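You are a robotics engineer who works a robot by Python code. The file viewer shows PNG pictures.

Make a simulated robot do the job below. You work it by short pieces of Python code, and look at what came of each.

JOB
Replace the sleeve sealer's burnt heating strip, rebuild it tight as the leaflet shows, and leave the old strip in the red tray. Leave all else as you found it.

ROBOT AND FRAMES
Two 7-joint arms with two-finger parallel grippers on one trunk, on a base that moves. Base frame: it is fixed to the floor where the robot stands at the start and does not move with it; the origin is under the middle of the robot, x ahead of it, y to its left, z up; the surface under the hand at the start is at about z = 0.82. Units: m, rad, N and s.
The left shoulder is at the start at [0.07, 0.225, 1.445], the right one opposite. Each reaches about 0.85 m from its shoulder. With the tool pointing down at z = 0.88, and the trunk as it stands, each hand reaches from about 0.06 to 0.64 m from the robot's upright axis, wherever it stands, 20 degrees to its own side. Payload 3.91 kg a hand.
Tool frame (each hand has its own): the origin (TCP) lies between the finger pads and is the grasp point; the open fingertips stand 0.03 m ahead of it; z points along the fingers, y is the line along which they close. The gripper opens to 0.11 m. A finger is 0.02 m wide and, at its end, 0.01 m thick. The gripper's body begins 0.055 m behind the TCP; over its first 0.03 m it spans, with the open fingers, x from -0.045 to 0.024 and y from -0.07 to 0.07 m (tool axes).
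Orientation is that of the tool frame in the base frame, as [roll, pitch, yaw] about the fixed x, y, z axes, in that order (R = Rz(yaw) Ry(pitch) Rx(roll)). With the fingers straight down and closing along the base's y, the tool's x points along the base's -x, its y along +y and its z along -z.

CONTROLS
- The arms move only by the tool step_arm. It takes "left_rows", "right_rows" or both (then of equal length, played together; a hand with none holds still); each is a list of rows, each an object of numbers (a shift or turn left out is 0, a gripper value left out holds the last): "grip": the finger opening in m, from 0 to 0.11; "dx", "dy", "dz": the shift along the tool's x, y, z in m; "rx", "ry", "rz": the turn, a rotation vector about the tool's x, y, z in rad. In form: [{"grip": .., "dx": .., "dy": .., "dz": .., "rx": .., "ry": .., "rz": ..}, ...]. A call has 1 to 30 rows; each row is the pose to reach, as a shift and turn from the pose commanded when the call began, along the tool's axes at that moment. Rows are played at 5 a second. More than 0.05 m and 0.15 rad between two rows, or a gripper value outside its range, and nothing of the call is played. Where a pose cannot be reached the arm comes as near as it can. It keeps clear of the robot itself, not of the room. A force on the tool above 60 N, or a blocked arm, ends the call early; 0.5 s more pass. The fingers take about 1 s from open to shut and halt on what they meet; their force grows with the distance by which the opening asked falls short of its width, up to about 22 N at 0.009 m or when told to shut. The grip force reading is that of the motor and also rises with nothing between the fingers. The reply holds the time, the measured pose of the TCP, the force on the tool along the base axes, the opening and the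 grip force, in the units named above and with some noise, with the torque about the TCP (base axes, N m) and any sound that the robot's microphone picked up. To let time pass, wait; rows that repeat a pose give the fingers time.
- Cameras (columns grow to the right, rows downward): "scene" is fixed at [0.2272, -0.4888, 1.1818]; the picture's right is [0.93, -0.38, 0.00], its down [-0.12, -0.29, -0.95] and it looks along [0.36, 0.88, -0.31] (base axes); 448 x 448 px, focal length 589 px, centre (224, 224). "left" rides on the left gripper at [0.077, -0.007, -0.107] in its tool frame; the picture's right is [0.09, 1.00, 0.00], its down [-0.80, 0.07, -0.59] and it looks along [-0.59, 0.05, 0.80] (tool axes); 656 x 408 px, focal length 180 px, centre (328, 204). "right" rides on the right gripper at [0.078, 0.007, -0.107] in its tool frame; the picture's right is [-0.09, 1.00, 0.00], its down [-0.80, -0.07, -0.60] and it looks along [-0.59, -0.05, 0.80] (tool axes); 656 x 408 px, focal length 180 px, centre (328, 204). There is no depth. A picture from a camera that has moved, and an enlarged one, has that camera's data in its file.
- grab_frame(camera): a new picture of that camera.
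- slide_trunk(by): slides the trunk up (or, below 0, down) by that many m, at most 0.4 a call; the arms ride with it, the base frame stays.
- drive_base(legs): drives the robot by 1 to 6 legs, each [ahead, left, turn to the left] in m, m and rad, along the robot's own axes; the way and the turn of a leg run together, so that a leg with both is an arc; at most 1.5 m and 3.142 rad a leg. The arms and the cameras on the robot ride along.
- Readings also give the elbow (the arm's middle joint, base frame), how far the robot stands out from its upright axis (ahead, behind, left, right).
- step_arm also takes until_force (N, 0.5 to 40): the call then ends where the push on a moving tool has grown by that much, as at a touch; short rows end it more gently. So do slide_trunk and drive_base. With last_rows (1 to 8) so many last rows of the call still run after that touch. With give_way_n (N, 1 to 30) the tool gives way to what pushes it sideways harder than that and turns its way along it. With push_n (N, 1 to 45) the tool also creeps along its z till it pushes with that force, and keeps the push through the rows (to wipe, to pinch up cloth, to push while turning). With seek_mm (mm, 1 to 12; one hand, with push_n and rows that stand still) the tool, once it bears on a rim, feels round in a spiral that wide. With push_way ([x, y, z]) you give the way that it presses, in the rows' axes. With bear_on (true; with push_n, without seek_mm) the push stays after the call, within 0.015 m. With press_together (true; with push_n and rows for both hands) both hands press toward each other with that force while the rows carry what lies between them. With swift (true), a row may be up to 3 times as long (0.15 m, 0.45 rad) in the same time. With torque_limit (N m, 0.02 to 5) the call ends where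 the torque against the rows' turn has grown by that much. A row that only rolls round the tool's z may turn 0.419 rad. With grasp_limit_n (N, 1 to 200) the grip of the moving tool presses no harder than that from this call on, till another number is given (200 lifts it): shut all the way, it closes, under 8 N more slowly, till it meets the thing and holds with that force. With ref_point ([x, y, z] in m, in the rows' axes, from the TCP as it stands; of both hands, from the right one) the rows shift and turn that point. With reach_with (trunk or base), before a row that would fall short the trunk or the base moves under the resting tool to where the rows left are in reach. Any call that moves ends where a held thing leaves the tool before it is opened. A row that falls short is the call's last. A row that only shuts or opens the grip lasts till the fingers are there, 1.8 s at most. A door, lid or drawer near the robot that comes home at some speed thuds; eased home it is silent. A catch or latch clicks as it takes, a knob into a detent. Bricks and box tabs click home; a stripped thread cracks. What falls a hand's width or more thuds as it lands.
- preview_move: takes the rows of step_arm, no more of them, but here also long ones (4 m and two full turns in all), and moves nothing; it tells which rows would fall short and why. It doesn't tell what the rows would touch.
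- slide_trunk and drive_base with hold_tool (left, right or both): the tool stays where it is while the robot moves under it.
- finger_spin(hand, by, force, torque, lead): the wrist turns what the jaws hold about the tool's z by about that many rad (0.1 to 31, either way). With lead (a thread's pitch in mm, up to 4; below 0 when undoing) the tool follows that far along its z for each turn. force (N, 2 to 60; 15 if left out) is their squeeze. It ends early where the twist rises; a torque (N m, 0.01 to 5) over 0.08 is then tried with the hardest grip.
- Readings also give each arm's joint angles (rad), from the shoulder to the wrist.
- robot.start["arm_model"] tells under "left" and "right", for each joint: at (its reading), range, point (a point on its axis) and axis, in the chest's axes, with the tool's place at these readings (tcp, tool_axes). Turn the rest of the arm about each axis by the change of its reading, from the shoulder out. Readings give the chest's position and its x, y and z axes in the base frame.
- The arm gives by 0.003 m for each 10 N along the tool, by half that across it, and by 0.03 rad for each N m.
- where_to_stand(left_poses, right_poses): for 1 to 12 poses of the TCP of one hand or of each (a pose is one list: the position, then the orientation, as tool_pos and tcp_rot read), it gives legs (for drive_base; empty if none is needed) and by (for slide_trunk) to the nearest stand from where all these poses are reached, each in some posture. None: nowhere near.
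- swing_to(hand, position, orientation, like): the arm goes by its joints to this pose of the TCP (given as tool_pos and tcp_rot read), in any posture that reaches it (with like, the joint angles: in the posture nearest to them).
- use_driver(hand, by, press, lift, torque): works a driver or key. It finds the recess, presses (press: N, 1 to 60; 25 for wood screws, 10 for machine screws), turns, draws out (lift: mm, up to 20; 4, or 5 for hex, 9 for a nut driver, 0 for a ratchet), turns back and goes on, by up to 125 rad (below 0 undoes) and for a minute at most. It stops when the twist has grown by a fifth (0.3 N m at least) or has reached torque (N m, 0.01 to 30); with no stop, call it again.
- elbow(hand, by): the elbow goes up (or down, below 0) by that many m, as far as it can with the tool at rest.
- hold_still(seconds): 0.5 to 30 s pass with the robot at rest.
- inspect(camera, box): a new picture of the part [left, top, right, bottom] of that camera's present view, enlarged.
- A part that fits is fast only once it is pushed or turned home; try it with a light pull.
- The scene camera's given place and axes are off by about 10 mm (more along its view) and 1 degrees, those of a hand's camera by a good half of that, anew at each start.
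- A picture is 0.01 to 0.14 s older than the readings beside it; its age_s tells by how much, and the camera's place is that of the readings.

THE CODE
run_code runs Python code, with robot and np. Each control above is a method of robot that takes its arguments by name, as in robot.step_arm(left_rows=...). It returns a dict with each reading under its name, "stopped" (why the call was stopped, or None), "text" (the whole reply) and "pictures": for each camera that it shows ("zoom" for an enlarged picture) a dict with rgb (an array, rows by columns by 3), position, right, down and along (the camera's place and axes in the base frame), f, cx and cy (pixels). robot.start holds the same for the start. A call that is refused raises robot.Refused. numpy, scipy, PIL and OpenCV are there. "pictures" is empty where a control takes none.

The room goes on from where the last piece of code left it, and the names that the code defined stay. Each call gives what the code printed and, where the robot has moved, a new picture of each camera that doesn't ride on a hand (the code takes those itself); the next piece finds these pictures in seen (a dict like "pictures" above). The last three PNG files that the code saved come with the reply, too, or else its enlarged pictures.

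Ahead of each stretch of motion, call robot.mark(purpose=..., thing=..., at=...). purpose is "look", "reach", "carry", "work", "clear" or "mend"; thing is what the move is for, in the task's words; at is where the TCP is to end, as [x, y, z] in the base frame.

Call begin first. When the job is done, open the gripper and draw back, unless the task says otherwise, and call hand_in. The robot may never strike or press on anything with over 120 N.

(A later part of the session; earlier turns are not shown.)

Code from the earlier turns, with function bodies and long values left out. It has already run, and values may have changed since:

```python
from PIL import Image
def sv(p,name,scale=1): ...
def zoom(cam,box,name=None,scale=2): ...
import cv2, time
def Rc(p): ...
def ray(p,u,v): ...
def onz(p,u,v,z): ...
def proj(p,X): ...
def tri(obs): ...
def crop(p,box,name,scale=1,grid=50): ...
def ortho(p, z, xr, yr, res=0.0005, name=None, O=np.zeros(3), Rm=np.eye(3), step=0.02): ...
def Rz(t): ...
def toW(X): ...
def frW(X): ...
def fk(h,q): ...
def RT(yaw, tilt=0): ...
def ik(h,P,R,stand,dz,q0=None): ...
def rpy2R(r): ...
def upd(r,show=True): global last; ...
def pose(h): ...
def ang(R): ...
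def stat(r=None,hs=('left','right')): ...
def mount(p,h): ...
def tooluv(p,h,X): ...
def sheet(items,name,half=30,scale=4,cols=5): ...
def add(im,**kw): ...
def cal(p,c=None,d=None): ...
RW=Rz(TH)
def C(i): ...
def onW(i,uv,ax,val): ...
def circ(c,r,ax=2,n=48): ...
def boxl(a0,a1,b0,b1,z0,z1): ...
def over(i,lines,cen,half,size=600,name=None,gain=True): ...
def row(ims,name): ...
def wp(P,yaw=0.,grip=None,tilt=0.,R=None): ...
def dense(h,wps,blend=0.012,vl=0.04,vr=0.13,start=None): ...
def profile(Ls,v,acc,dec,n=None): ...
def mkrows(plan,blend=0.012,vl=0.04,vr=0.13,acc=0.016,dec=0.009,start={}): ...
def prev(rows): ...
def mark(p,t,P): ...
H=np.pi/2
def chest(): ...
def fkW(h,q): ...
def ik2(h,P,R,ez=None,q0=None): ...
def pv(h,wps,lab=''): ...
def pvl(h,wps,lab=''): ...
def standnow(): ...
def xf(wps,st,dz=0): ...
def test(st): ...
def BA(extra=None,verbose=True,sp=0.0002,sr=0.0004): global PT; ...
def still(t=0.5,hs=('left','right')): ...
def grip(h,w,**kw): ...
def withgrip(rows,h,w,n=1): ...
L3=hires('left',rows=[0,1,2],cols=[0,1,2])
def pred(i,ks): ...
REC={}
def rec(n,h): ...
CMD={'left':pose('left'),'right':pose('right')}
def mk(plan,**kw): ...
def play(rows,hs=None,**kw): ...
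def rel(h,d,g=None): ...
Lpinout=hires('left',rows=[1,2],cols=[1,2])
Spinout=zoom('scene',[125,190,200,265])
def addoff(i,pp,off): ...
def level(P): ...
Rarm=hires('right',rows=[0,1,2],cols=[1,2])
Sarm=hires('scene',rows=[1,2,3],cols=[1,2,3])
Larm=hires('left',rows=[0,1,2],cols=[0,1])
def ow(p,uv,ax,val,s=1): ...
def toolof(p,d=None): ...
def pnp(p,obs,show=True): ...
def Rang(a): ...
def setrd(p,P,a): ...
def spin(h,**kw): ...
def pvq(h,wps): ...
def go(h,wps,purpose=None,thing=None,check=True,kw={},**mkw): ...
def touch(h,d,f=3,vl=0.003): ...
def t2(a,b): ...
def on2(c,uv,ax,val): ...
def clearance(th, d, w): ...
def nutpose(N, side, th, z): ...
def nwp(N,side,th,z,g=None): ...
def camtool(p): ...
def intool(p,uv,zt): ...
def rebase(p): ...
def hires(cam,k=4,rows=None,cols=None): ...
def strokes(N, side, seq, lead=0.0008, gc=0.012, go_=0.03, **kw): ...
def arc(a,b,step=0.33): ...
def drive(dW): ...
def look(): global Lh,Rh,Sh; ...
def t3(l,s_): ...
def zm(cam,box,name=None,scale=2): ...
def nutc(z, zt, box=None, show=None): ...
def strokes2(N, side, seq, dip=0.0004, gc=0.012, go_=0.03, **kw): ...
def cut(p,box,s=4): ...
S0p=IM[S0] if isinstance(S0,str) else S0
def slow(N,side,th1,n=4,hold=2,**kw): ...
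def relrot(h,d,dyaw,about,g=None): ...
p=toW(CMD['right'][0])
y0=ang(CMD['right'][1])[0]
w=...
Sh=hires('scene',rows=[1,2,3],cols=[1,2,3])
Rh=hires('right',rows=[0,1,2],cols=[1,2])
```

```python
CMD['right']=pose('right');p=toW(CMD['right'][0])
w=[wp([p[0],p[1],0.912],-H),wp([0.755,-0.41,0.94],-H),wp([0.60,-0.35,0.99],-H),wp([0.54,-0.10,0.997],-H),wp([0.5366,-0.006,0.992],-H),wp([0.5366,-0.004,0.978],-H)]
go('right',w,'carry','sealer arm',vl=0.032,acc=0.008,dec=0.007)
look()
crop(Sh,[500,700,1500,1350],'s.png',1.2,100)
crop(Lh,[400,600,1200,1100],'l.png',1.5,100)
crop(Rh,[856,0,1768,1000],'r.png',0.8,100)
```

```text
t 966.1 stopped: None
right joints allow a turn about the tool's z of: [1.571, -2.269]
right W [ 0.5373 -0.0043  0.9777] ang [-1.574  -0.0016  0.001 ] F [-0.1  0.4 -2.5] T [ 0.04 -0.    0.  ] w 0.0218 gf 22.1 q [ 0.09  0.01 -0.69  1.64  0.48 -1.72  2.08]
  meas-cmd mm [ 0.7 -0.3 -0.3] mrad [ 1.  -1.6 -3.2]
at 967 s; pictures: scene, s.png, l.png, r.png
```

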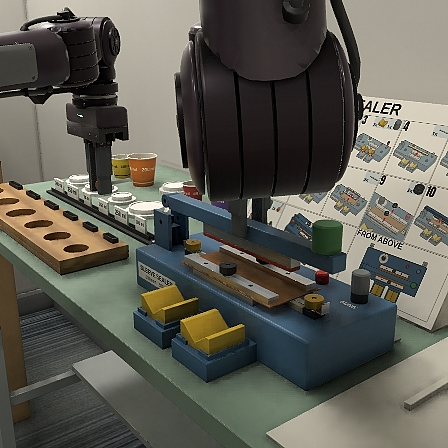

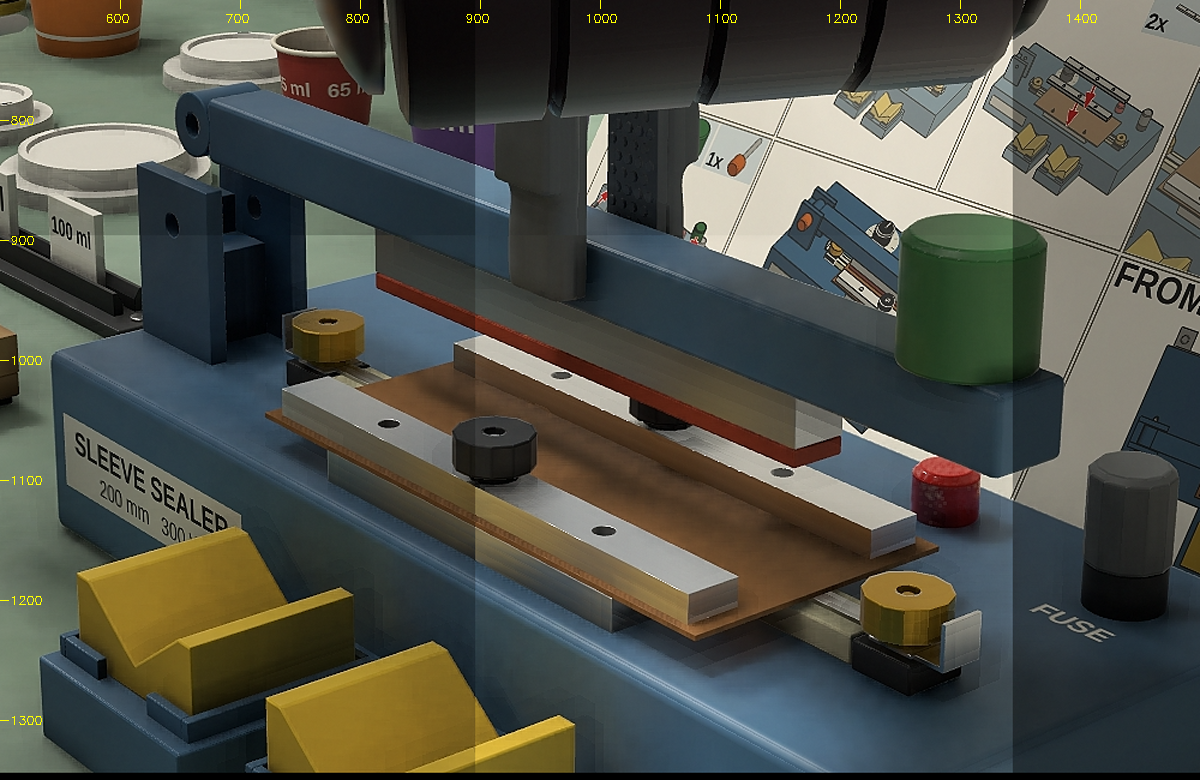

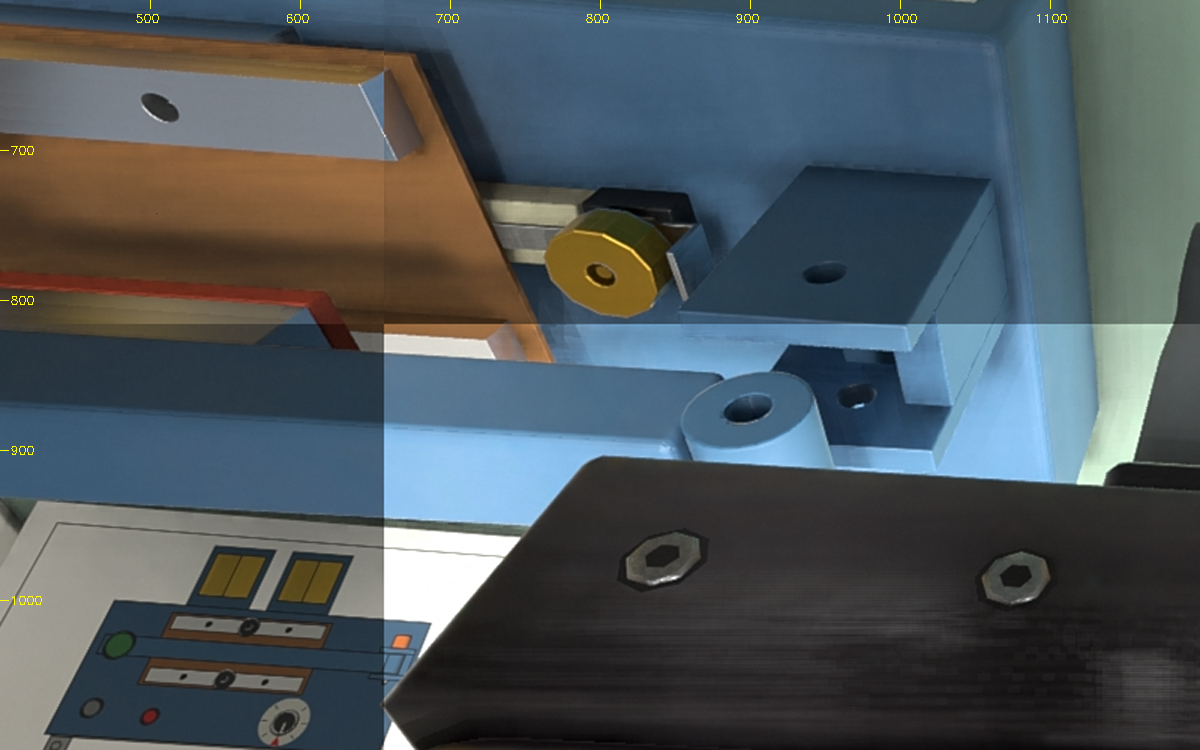

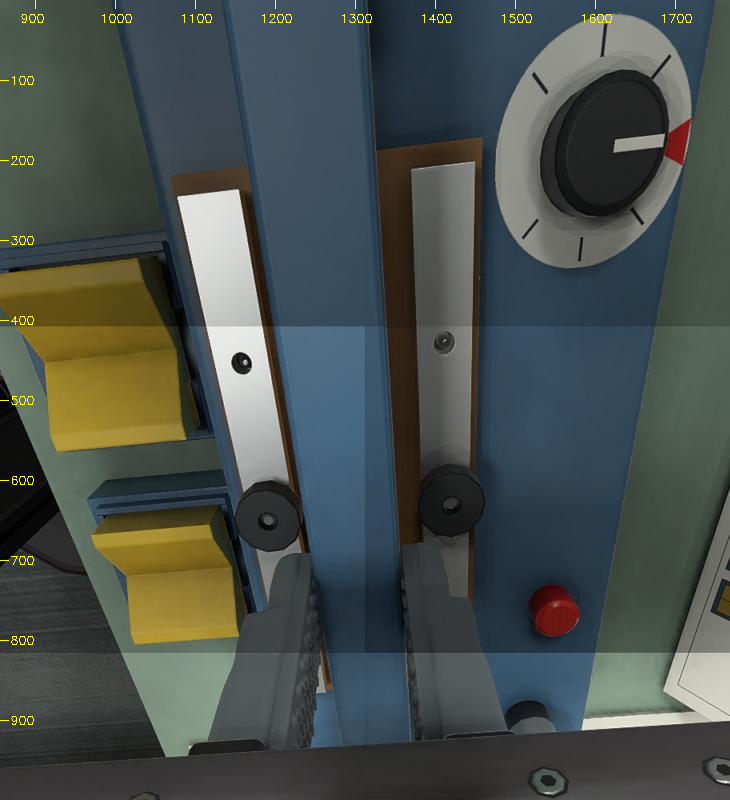

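```python
crop(Sh,[610,760,790,920],'s.png',6,20)
crop(Lh,[840,750,1060,930],'l.png',5,20)
```

```text
at 967 s; pictures: s.png, l.png
```

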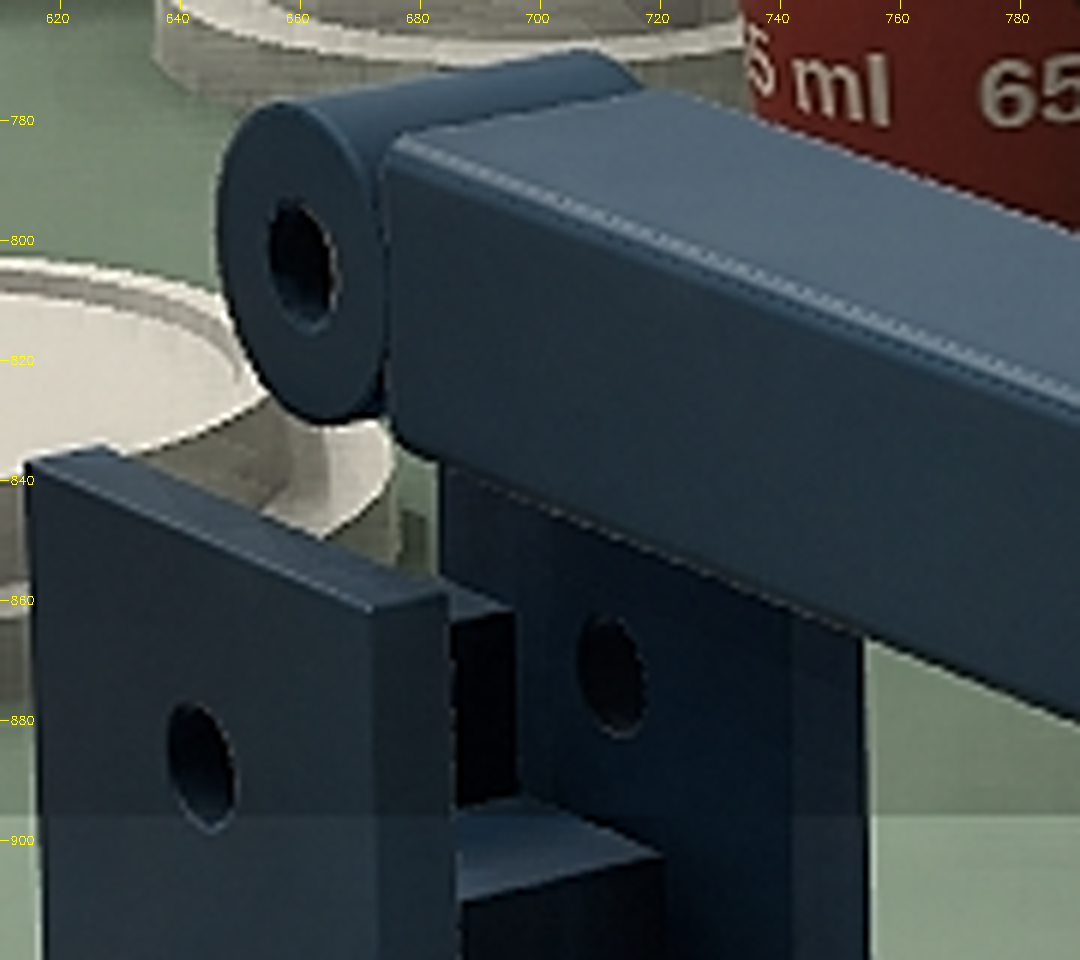

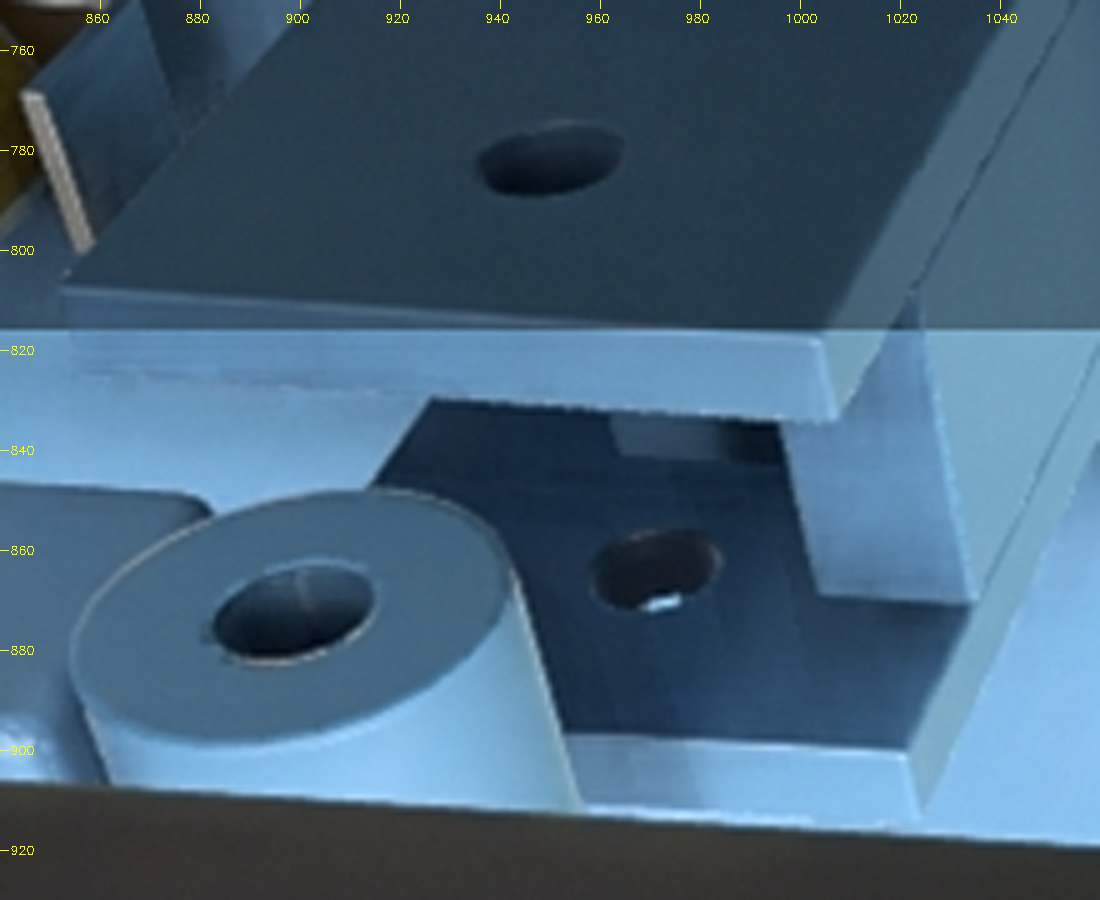

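```python
Ls=lambda x,y:(840+x/5,750+y/5);Ss=lambda x,y:(610+x/6,760+y/6)
print('boss front hole',t3(Ls(293,612),Ss(303,264)))
print('front cheek outer hole',t3(Ls(550,158),Ss(202,766)))
print('rear cheek inner hole',t3(Ls(657,570),Ss(613,676)))
print('front cheek top corners: out -b',t3(Ls(62,289),Ss(372,611)),'out +b',t3(Ls(822,338),Ss(26,463)))
print('in -b',t3(Ls(75,372),Ss(446,594)),'in +b',t3(Ls(836,420),Ss(106,446)))
# arm top edges in the right camera
ortho(C(Rh),toW(pose('right')[0])[2]-0.0165,(0.51,0.565),(-0.01,0.12),0.0001,'o.png',Rm=RW,step=0.005);
```

```text
boss front hole (array([0.5265, 0.1735, 0.95  ]), [0.4, 0.4])
front cheek outer hole (array([0.5194, 0.1754, 0.9189]), [0.5, 0.5])
rear cheek inner hole (array([0.5496, 0.1756, 0.9189]), [0.5, 0.5])
front cheek top corners: out -b (array([0.5197, 0.1559, 0.9335]), [0.5, 0.5]) out +b (array([0.5195, 0.1953, 0.9335]), [0.4, 0.4])
in -b (array([0.5247, 0.1554, 0.9339]), [0.6, 0.6]) in +b (array([0.5251, 0.1951, 0.9336]), [0.3, 0.3])
at 967 s; pictures: o.png
```

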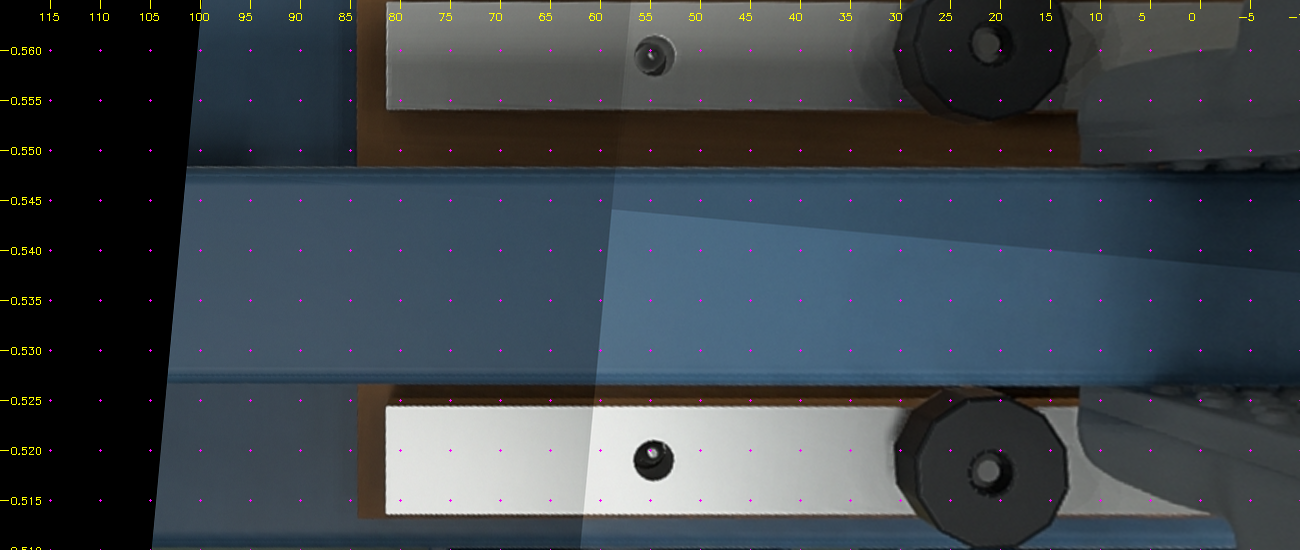

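```python
mark('carry','sealer arm',[0.537,-0.0025,0.9466])
r=play(mk({'right':[rel('right',[-0.0002,0.0014,-0.003]),rel('right',[-0.0002,0.0014,-0.025])]},vl=0.004,acc=0.002,dec=0.002,blend=0.001),until_force=3)
look()
crop(Sh,[500,700,1500,1350],'s.png',1.2,100)
crop(Lh,[840,750,1060,930],'l.png',5,20)
```

```text
t 968.7 stopped: None
right joints allow a turn about the tool's z of: [1.745, -2.793]
right W [ 0.5378 -0.0018  0.9511] ang [-1.574  -0.0016 -0.    ] F [-0.1  0.  -2.7] T [-0.01 -0.02 -0.01] w 0.0218 gf 22.2 q [ 0.07 -0.01 -0.66  1.57  0.47 -1.64  2.06]
  meas-cmd mm [ 1.4  0.8 -1.9] mrad [-0.  -1.6 -3.2]
at 969 s; pictures: scene, s.png, l.png
```

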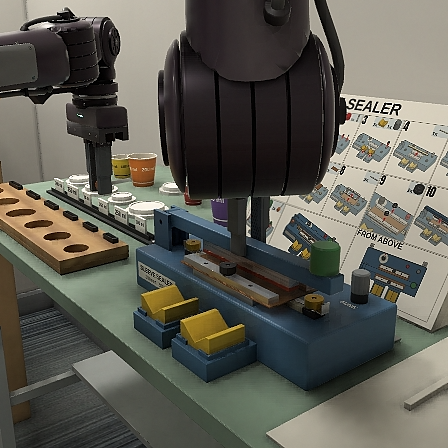

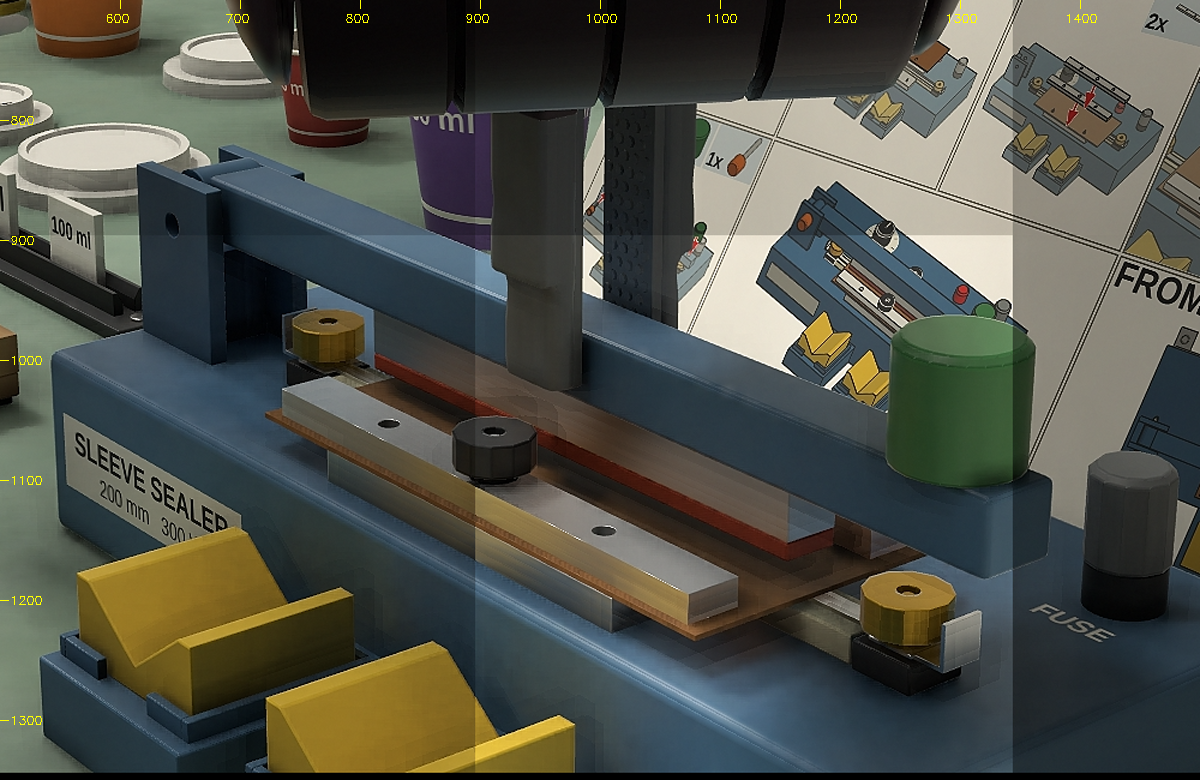

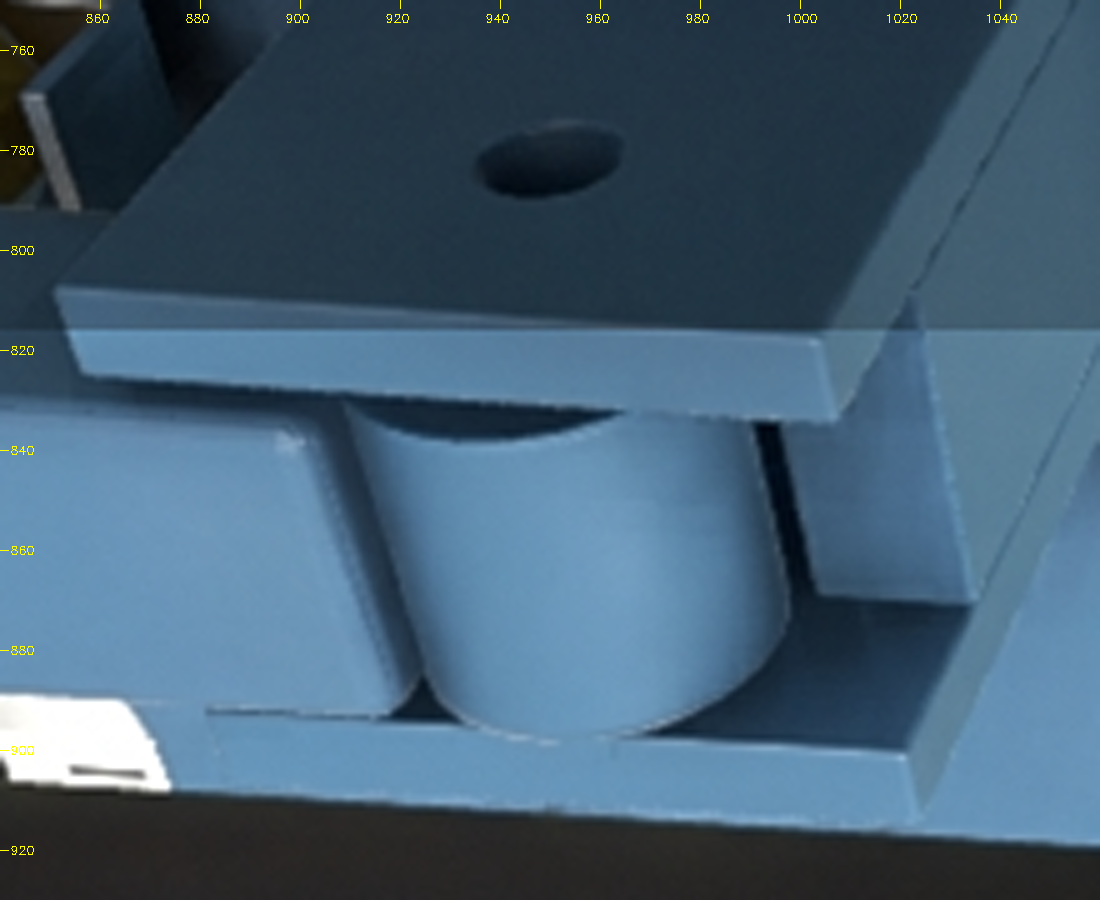

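```python
r=play(mk({'right':[rel('right',[-0.0007,-0.0001,-0.002]),rel('right',[-0.0007,-0.0001,-0.009])]},vl=0.002,acc=0.002,dec=0.002,blend=0.001),until_force=4)
look()
a=np.hstack([cut(p_,[610,810,790,930],5) for p_ in (Sarm,Sh)]);b=np.hstack([cut(p_,[1130,1090,1400,1270],900/270) for p_ in (Sarm,Sh)])
Image.fromarray(np.vstack([a,b[:, :a.shape[1]]])).save('s.png')
row([cut(p_,[810,740,1060,930],3.6) for p_ in (Larm,Lh)],'l.png')
```

```text
t 970.5 stopped: None
right joints allow a turn about the tool's z of: [1.745, -6.283]
right W [ 0.5365 -0.0032  0.9454] ang [-1.573  -0.0066  0.002 ] F [ 1.  -0.3  0.9] T [ 0.11 -0.08  0.02] w 0.0218 gf 22.1 q [ 0.06 -0.02 -0.66  1.56  0.47 -1.62  2.06]
  meas-cmd mm [ 0.8 -0.5  1.4] mrad [ 2.  -6.6 -2.2]
at 971 s; pictures: scene, s.png, l.png
```

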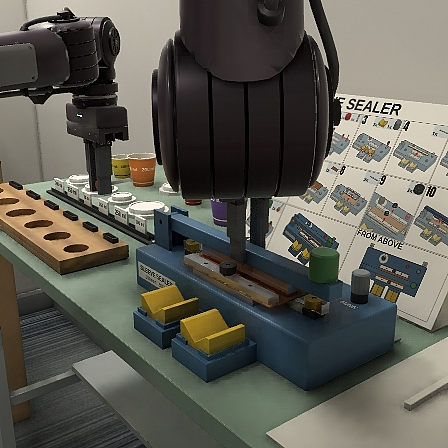

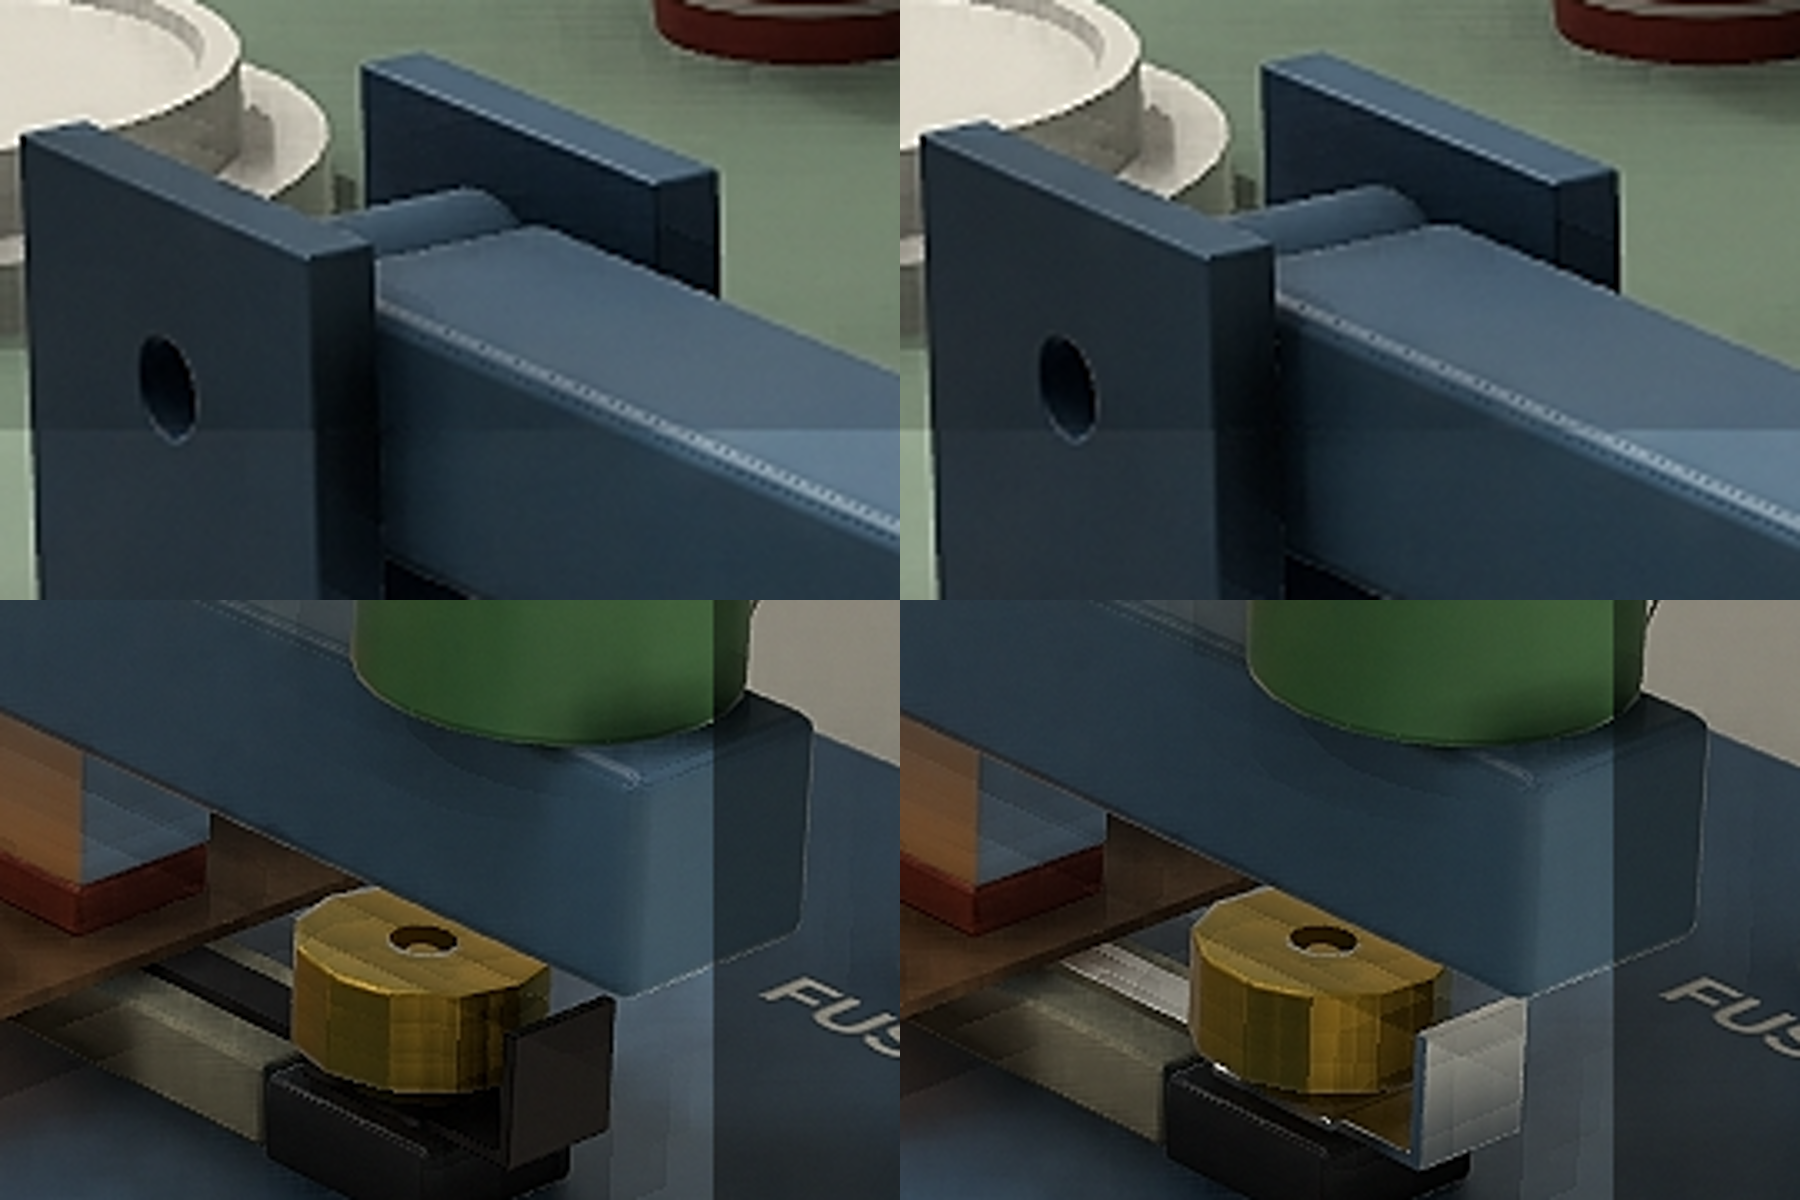

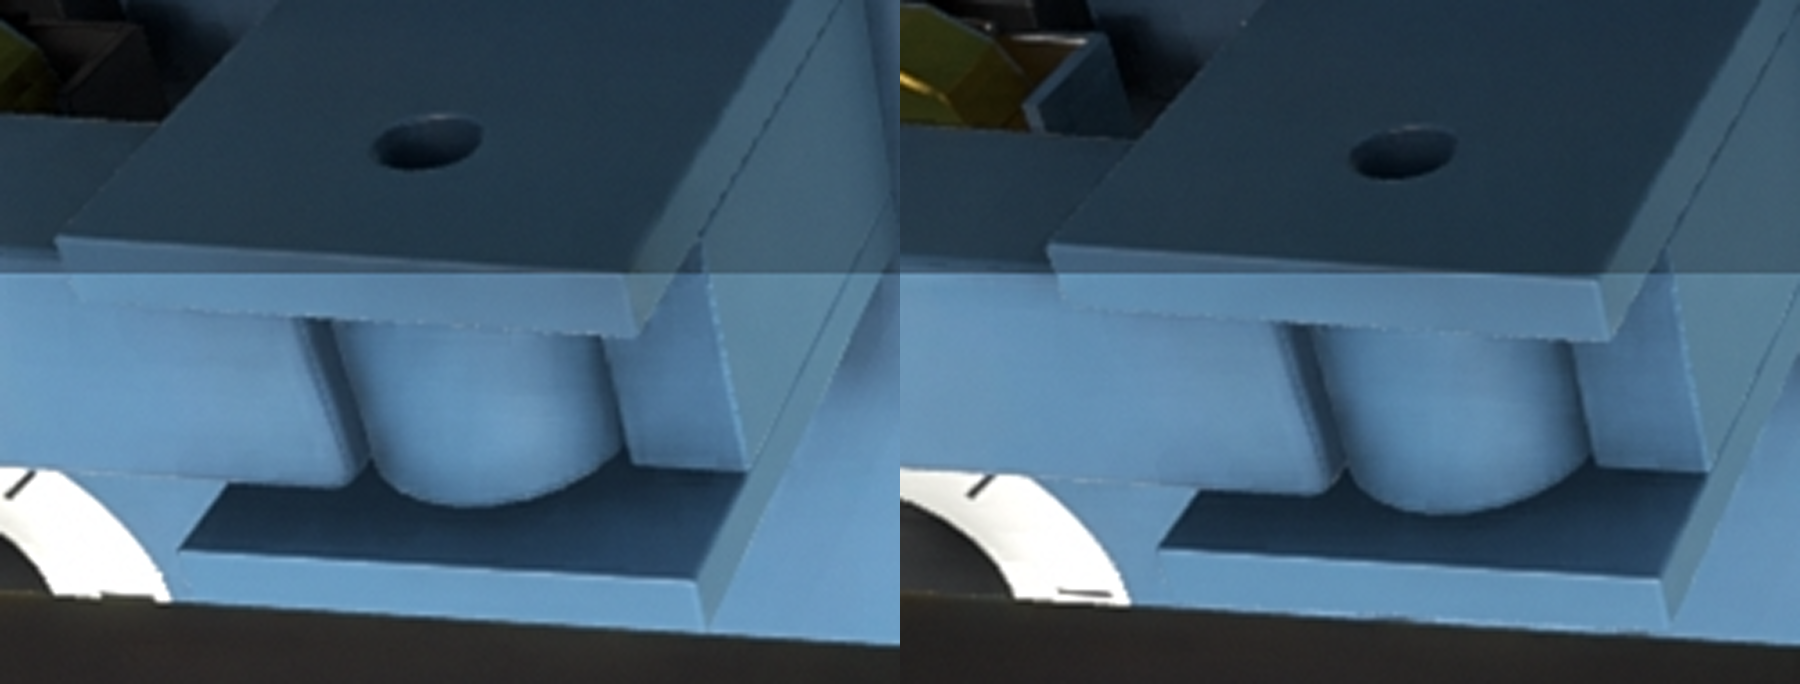

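```python
mark('clear','sealer arm',[0.60,-0.25,1.02])
grip('right',0.034)
CMD['right']=pose('right');p=toW(CMD['right'][0])
w=[wp([p[0],p[1],0.985],-H,0.036),wp([0.555,-0.05,1.015],-H,0.04),wp([0.60,-0.25,1.02],-H,0.05)]
go('right',w,'clear','sealer arm')
CMD['left']=pose('left')
print(REC['pinout'][0],ang(REC['pinout'][1]),REC['pinout'][2],'\n',REC['pin'][0],ang(REC['pin'][1]),REC['pin'][2])
Rp_=REC['pin'][1]
wl=[(frW([0.457,0.215,0.957]),Rp_,None),(frW([0.459,0.182,0.940]),Rp_,None),(frW([0.4635,0.1755,0.9378]),Rp_,None)]
print(pvq('left',wl))
look()
a=np.hstack([cut(p_,[610,810,790,930],5) for p_ in (Sarm,Sh)]);Image.fromarray(a).save('s.png')
row([cut(Lpinout,[1000,500,1600,1000],1.5),cut(L3,[1000,500,1600,1000],1.5)],'l.png')
crop(Spinout,[400,750,850,1050],'s2.png',3,50)
```

```text
t 972.6 stopped: None
right joints allow a turn about the tool's z of: [1.745, -6.283]
right W [ 0.5363 -0.0018  0.9448] ang [-1.571  -0.0016 -0.    ] F [-0.8  0.4 -0.6] T [-0.01 -0.02  0.  ] w 0.0337 gf 0.0 q [ 0.07 -0.02 -0.66  1.55  0.47 -1.62  2.06]
  meas-cmd mm [0.6 0.9 0.8] mrad [-0.  -1.6 -0.2]
t 975.9 stopped: None
right joints allow a turn about the tool's z of: [1.92, -1.222]
right W [ 0.6013 -0.2491  1.018 ] ang [-1.57   -0.0016 -0.001 ] F [-0.7  0.2  0.1] T [ 0.02 -0.01 -0.02] w 0.0496 gf 0.1 q [-0.14  0.13 -0.03  1.97  0.46 -1.84  1.46]
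  meas-cmd mm [ 1.3  0.9 -2. ] mrad [-1.  -1.6  0.8]
[0.4591 0.175  0.9391] [-0.0028  0.004  -0.0046] [-0.19   0.054 -0.265  1.777  0.454 -1.583 -0.48 ] 
 [0.5084 0.1762 0.9374] [-0.0028  0.004  -0.0046] [-0.038  0.016 -0.276  1.627  0.447 -1.588 -0.466]
.
Traceback (most recent call last):
  File "code154", line 14, in <module>
    crop(Spinout,[400,750,850,1050],'s2.png',3,50)
    ~~~~^^^^^^^^^^^^^^^^^^^^^^^^^^^^^^^^^^^^^^^^^^
  File "code8", line 34, in crop
    im=cv2.resize(np.ascontiguousarray(p['rgb'][y0:y1,x0:x1]),None,fx=scale,fy=scale,interpolation=cv2.INTER_CUBIC)
cv2.error: OpenCV(4.12.0) /io/opencv/modules/imgproc/src/resize.cpp:4208: error: (-215:Assertion failed) !ssize.empty() in function 'resize'
at 976 s; pictures: scene, s.png, l.png
```

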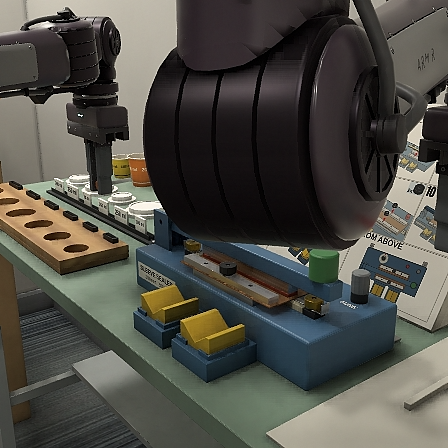

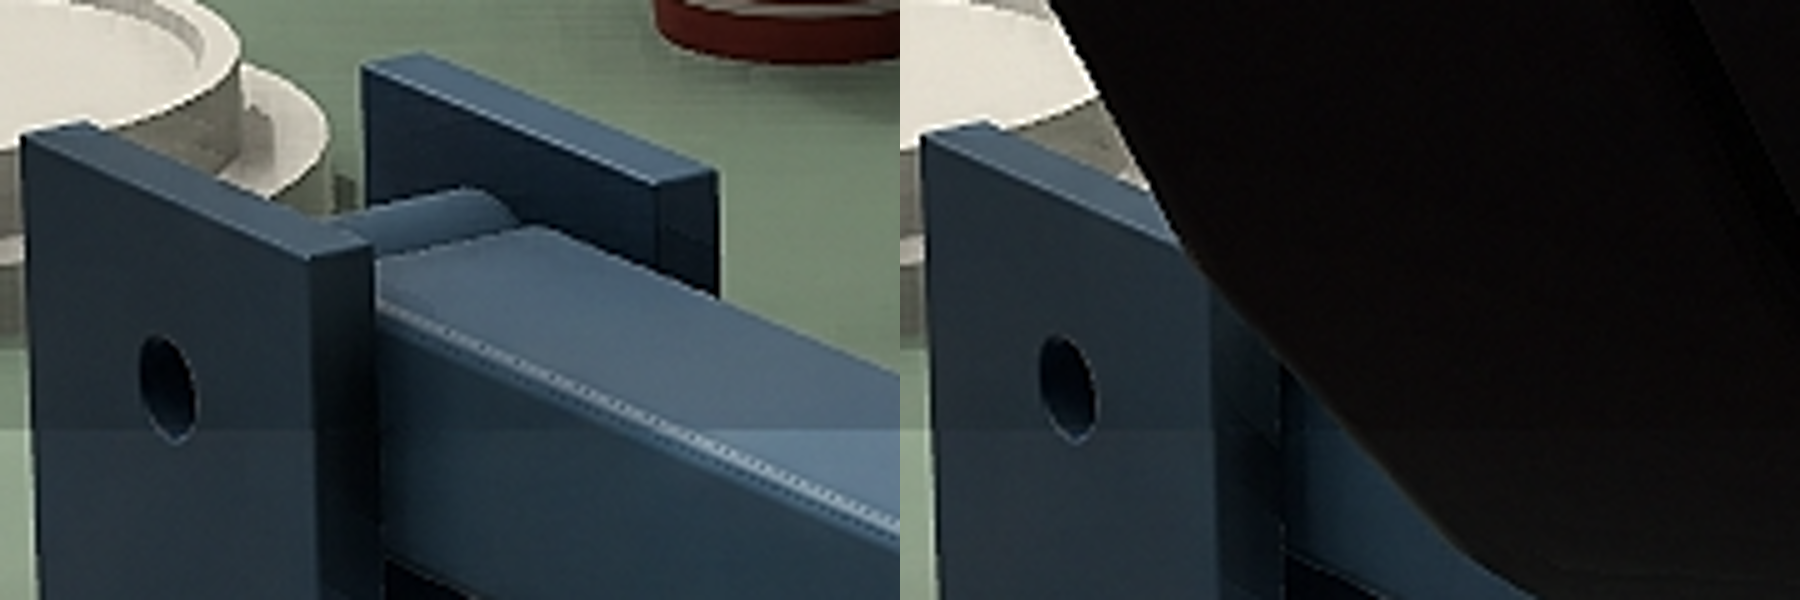

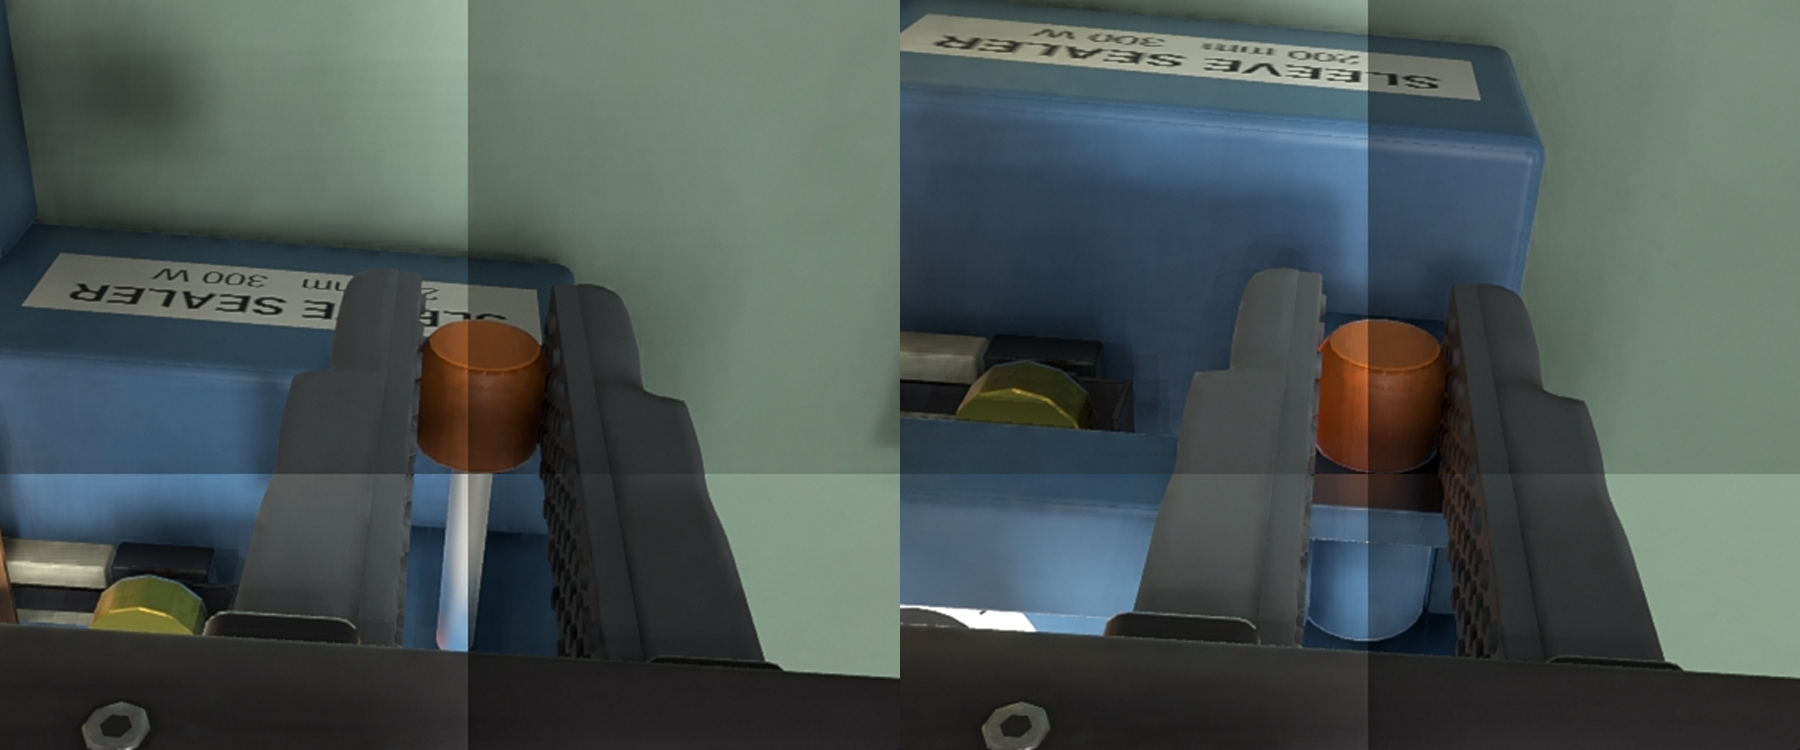

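```python
wl=[(frW([0.457,0.215,0.957]),Rp_,None),(frW([0.458,0.182,0.940]),Rp_,None),(frW([0.4625,0.1755,0.9378]),Rp_,None)]
go('left',wl,'carry','orange hinge pin',vl=0.025,acc=0.008,dec=0.006)
upd(robot.hold_still(seconds=0.5),False);stat(None,['left'])
Lh=hires('left',rows=[1,2],cols=[1,2]);Sh=hires('scene',rows=[1,2],cols=[0,1])
row([cut(Lpinout,[1150,650,1450,1000],3),cut(Lh,[1150,650,1450,1000],3)],'l.png')
crop(Sh,[480,820,700,960],'s.png',6,20)
sv(Spinout,'s2.png',2)
```

```text
t 978.3 stopped: None
left joints allow a turn about the tool's z of: [4.014, -4.189]
left W [0.4646 0.1742 0.9374] ang [ 0.0012  0.006  -0.0026] F [-1.1  0.7 -0.1] T [-0.02  0.04  0.02] w 0.0166 gf 22.1 q [-0.15  0.06 -0.29  1.76  0.53 -1.61 -0.53]
  meas-cmd mm [ 2.1 -1.3 -0.4] mrad [2. 2. 4.]
left W [0.4645 0.1745 0.9375] ang [ 0.0042  0.006  -0.0036] F [-0.   0.3  0.1] T [-0.02  0.03 -0.01] w 0.0166 gf 21.6 q [-0.15  0.06 -0.29  1.76  0.53 -1.61 -0.54]
at 979 s; pictures: scene, l.png, s.png, s2.png
```

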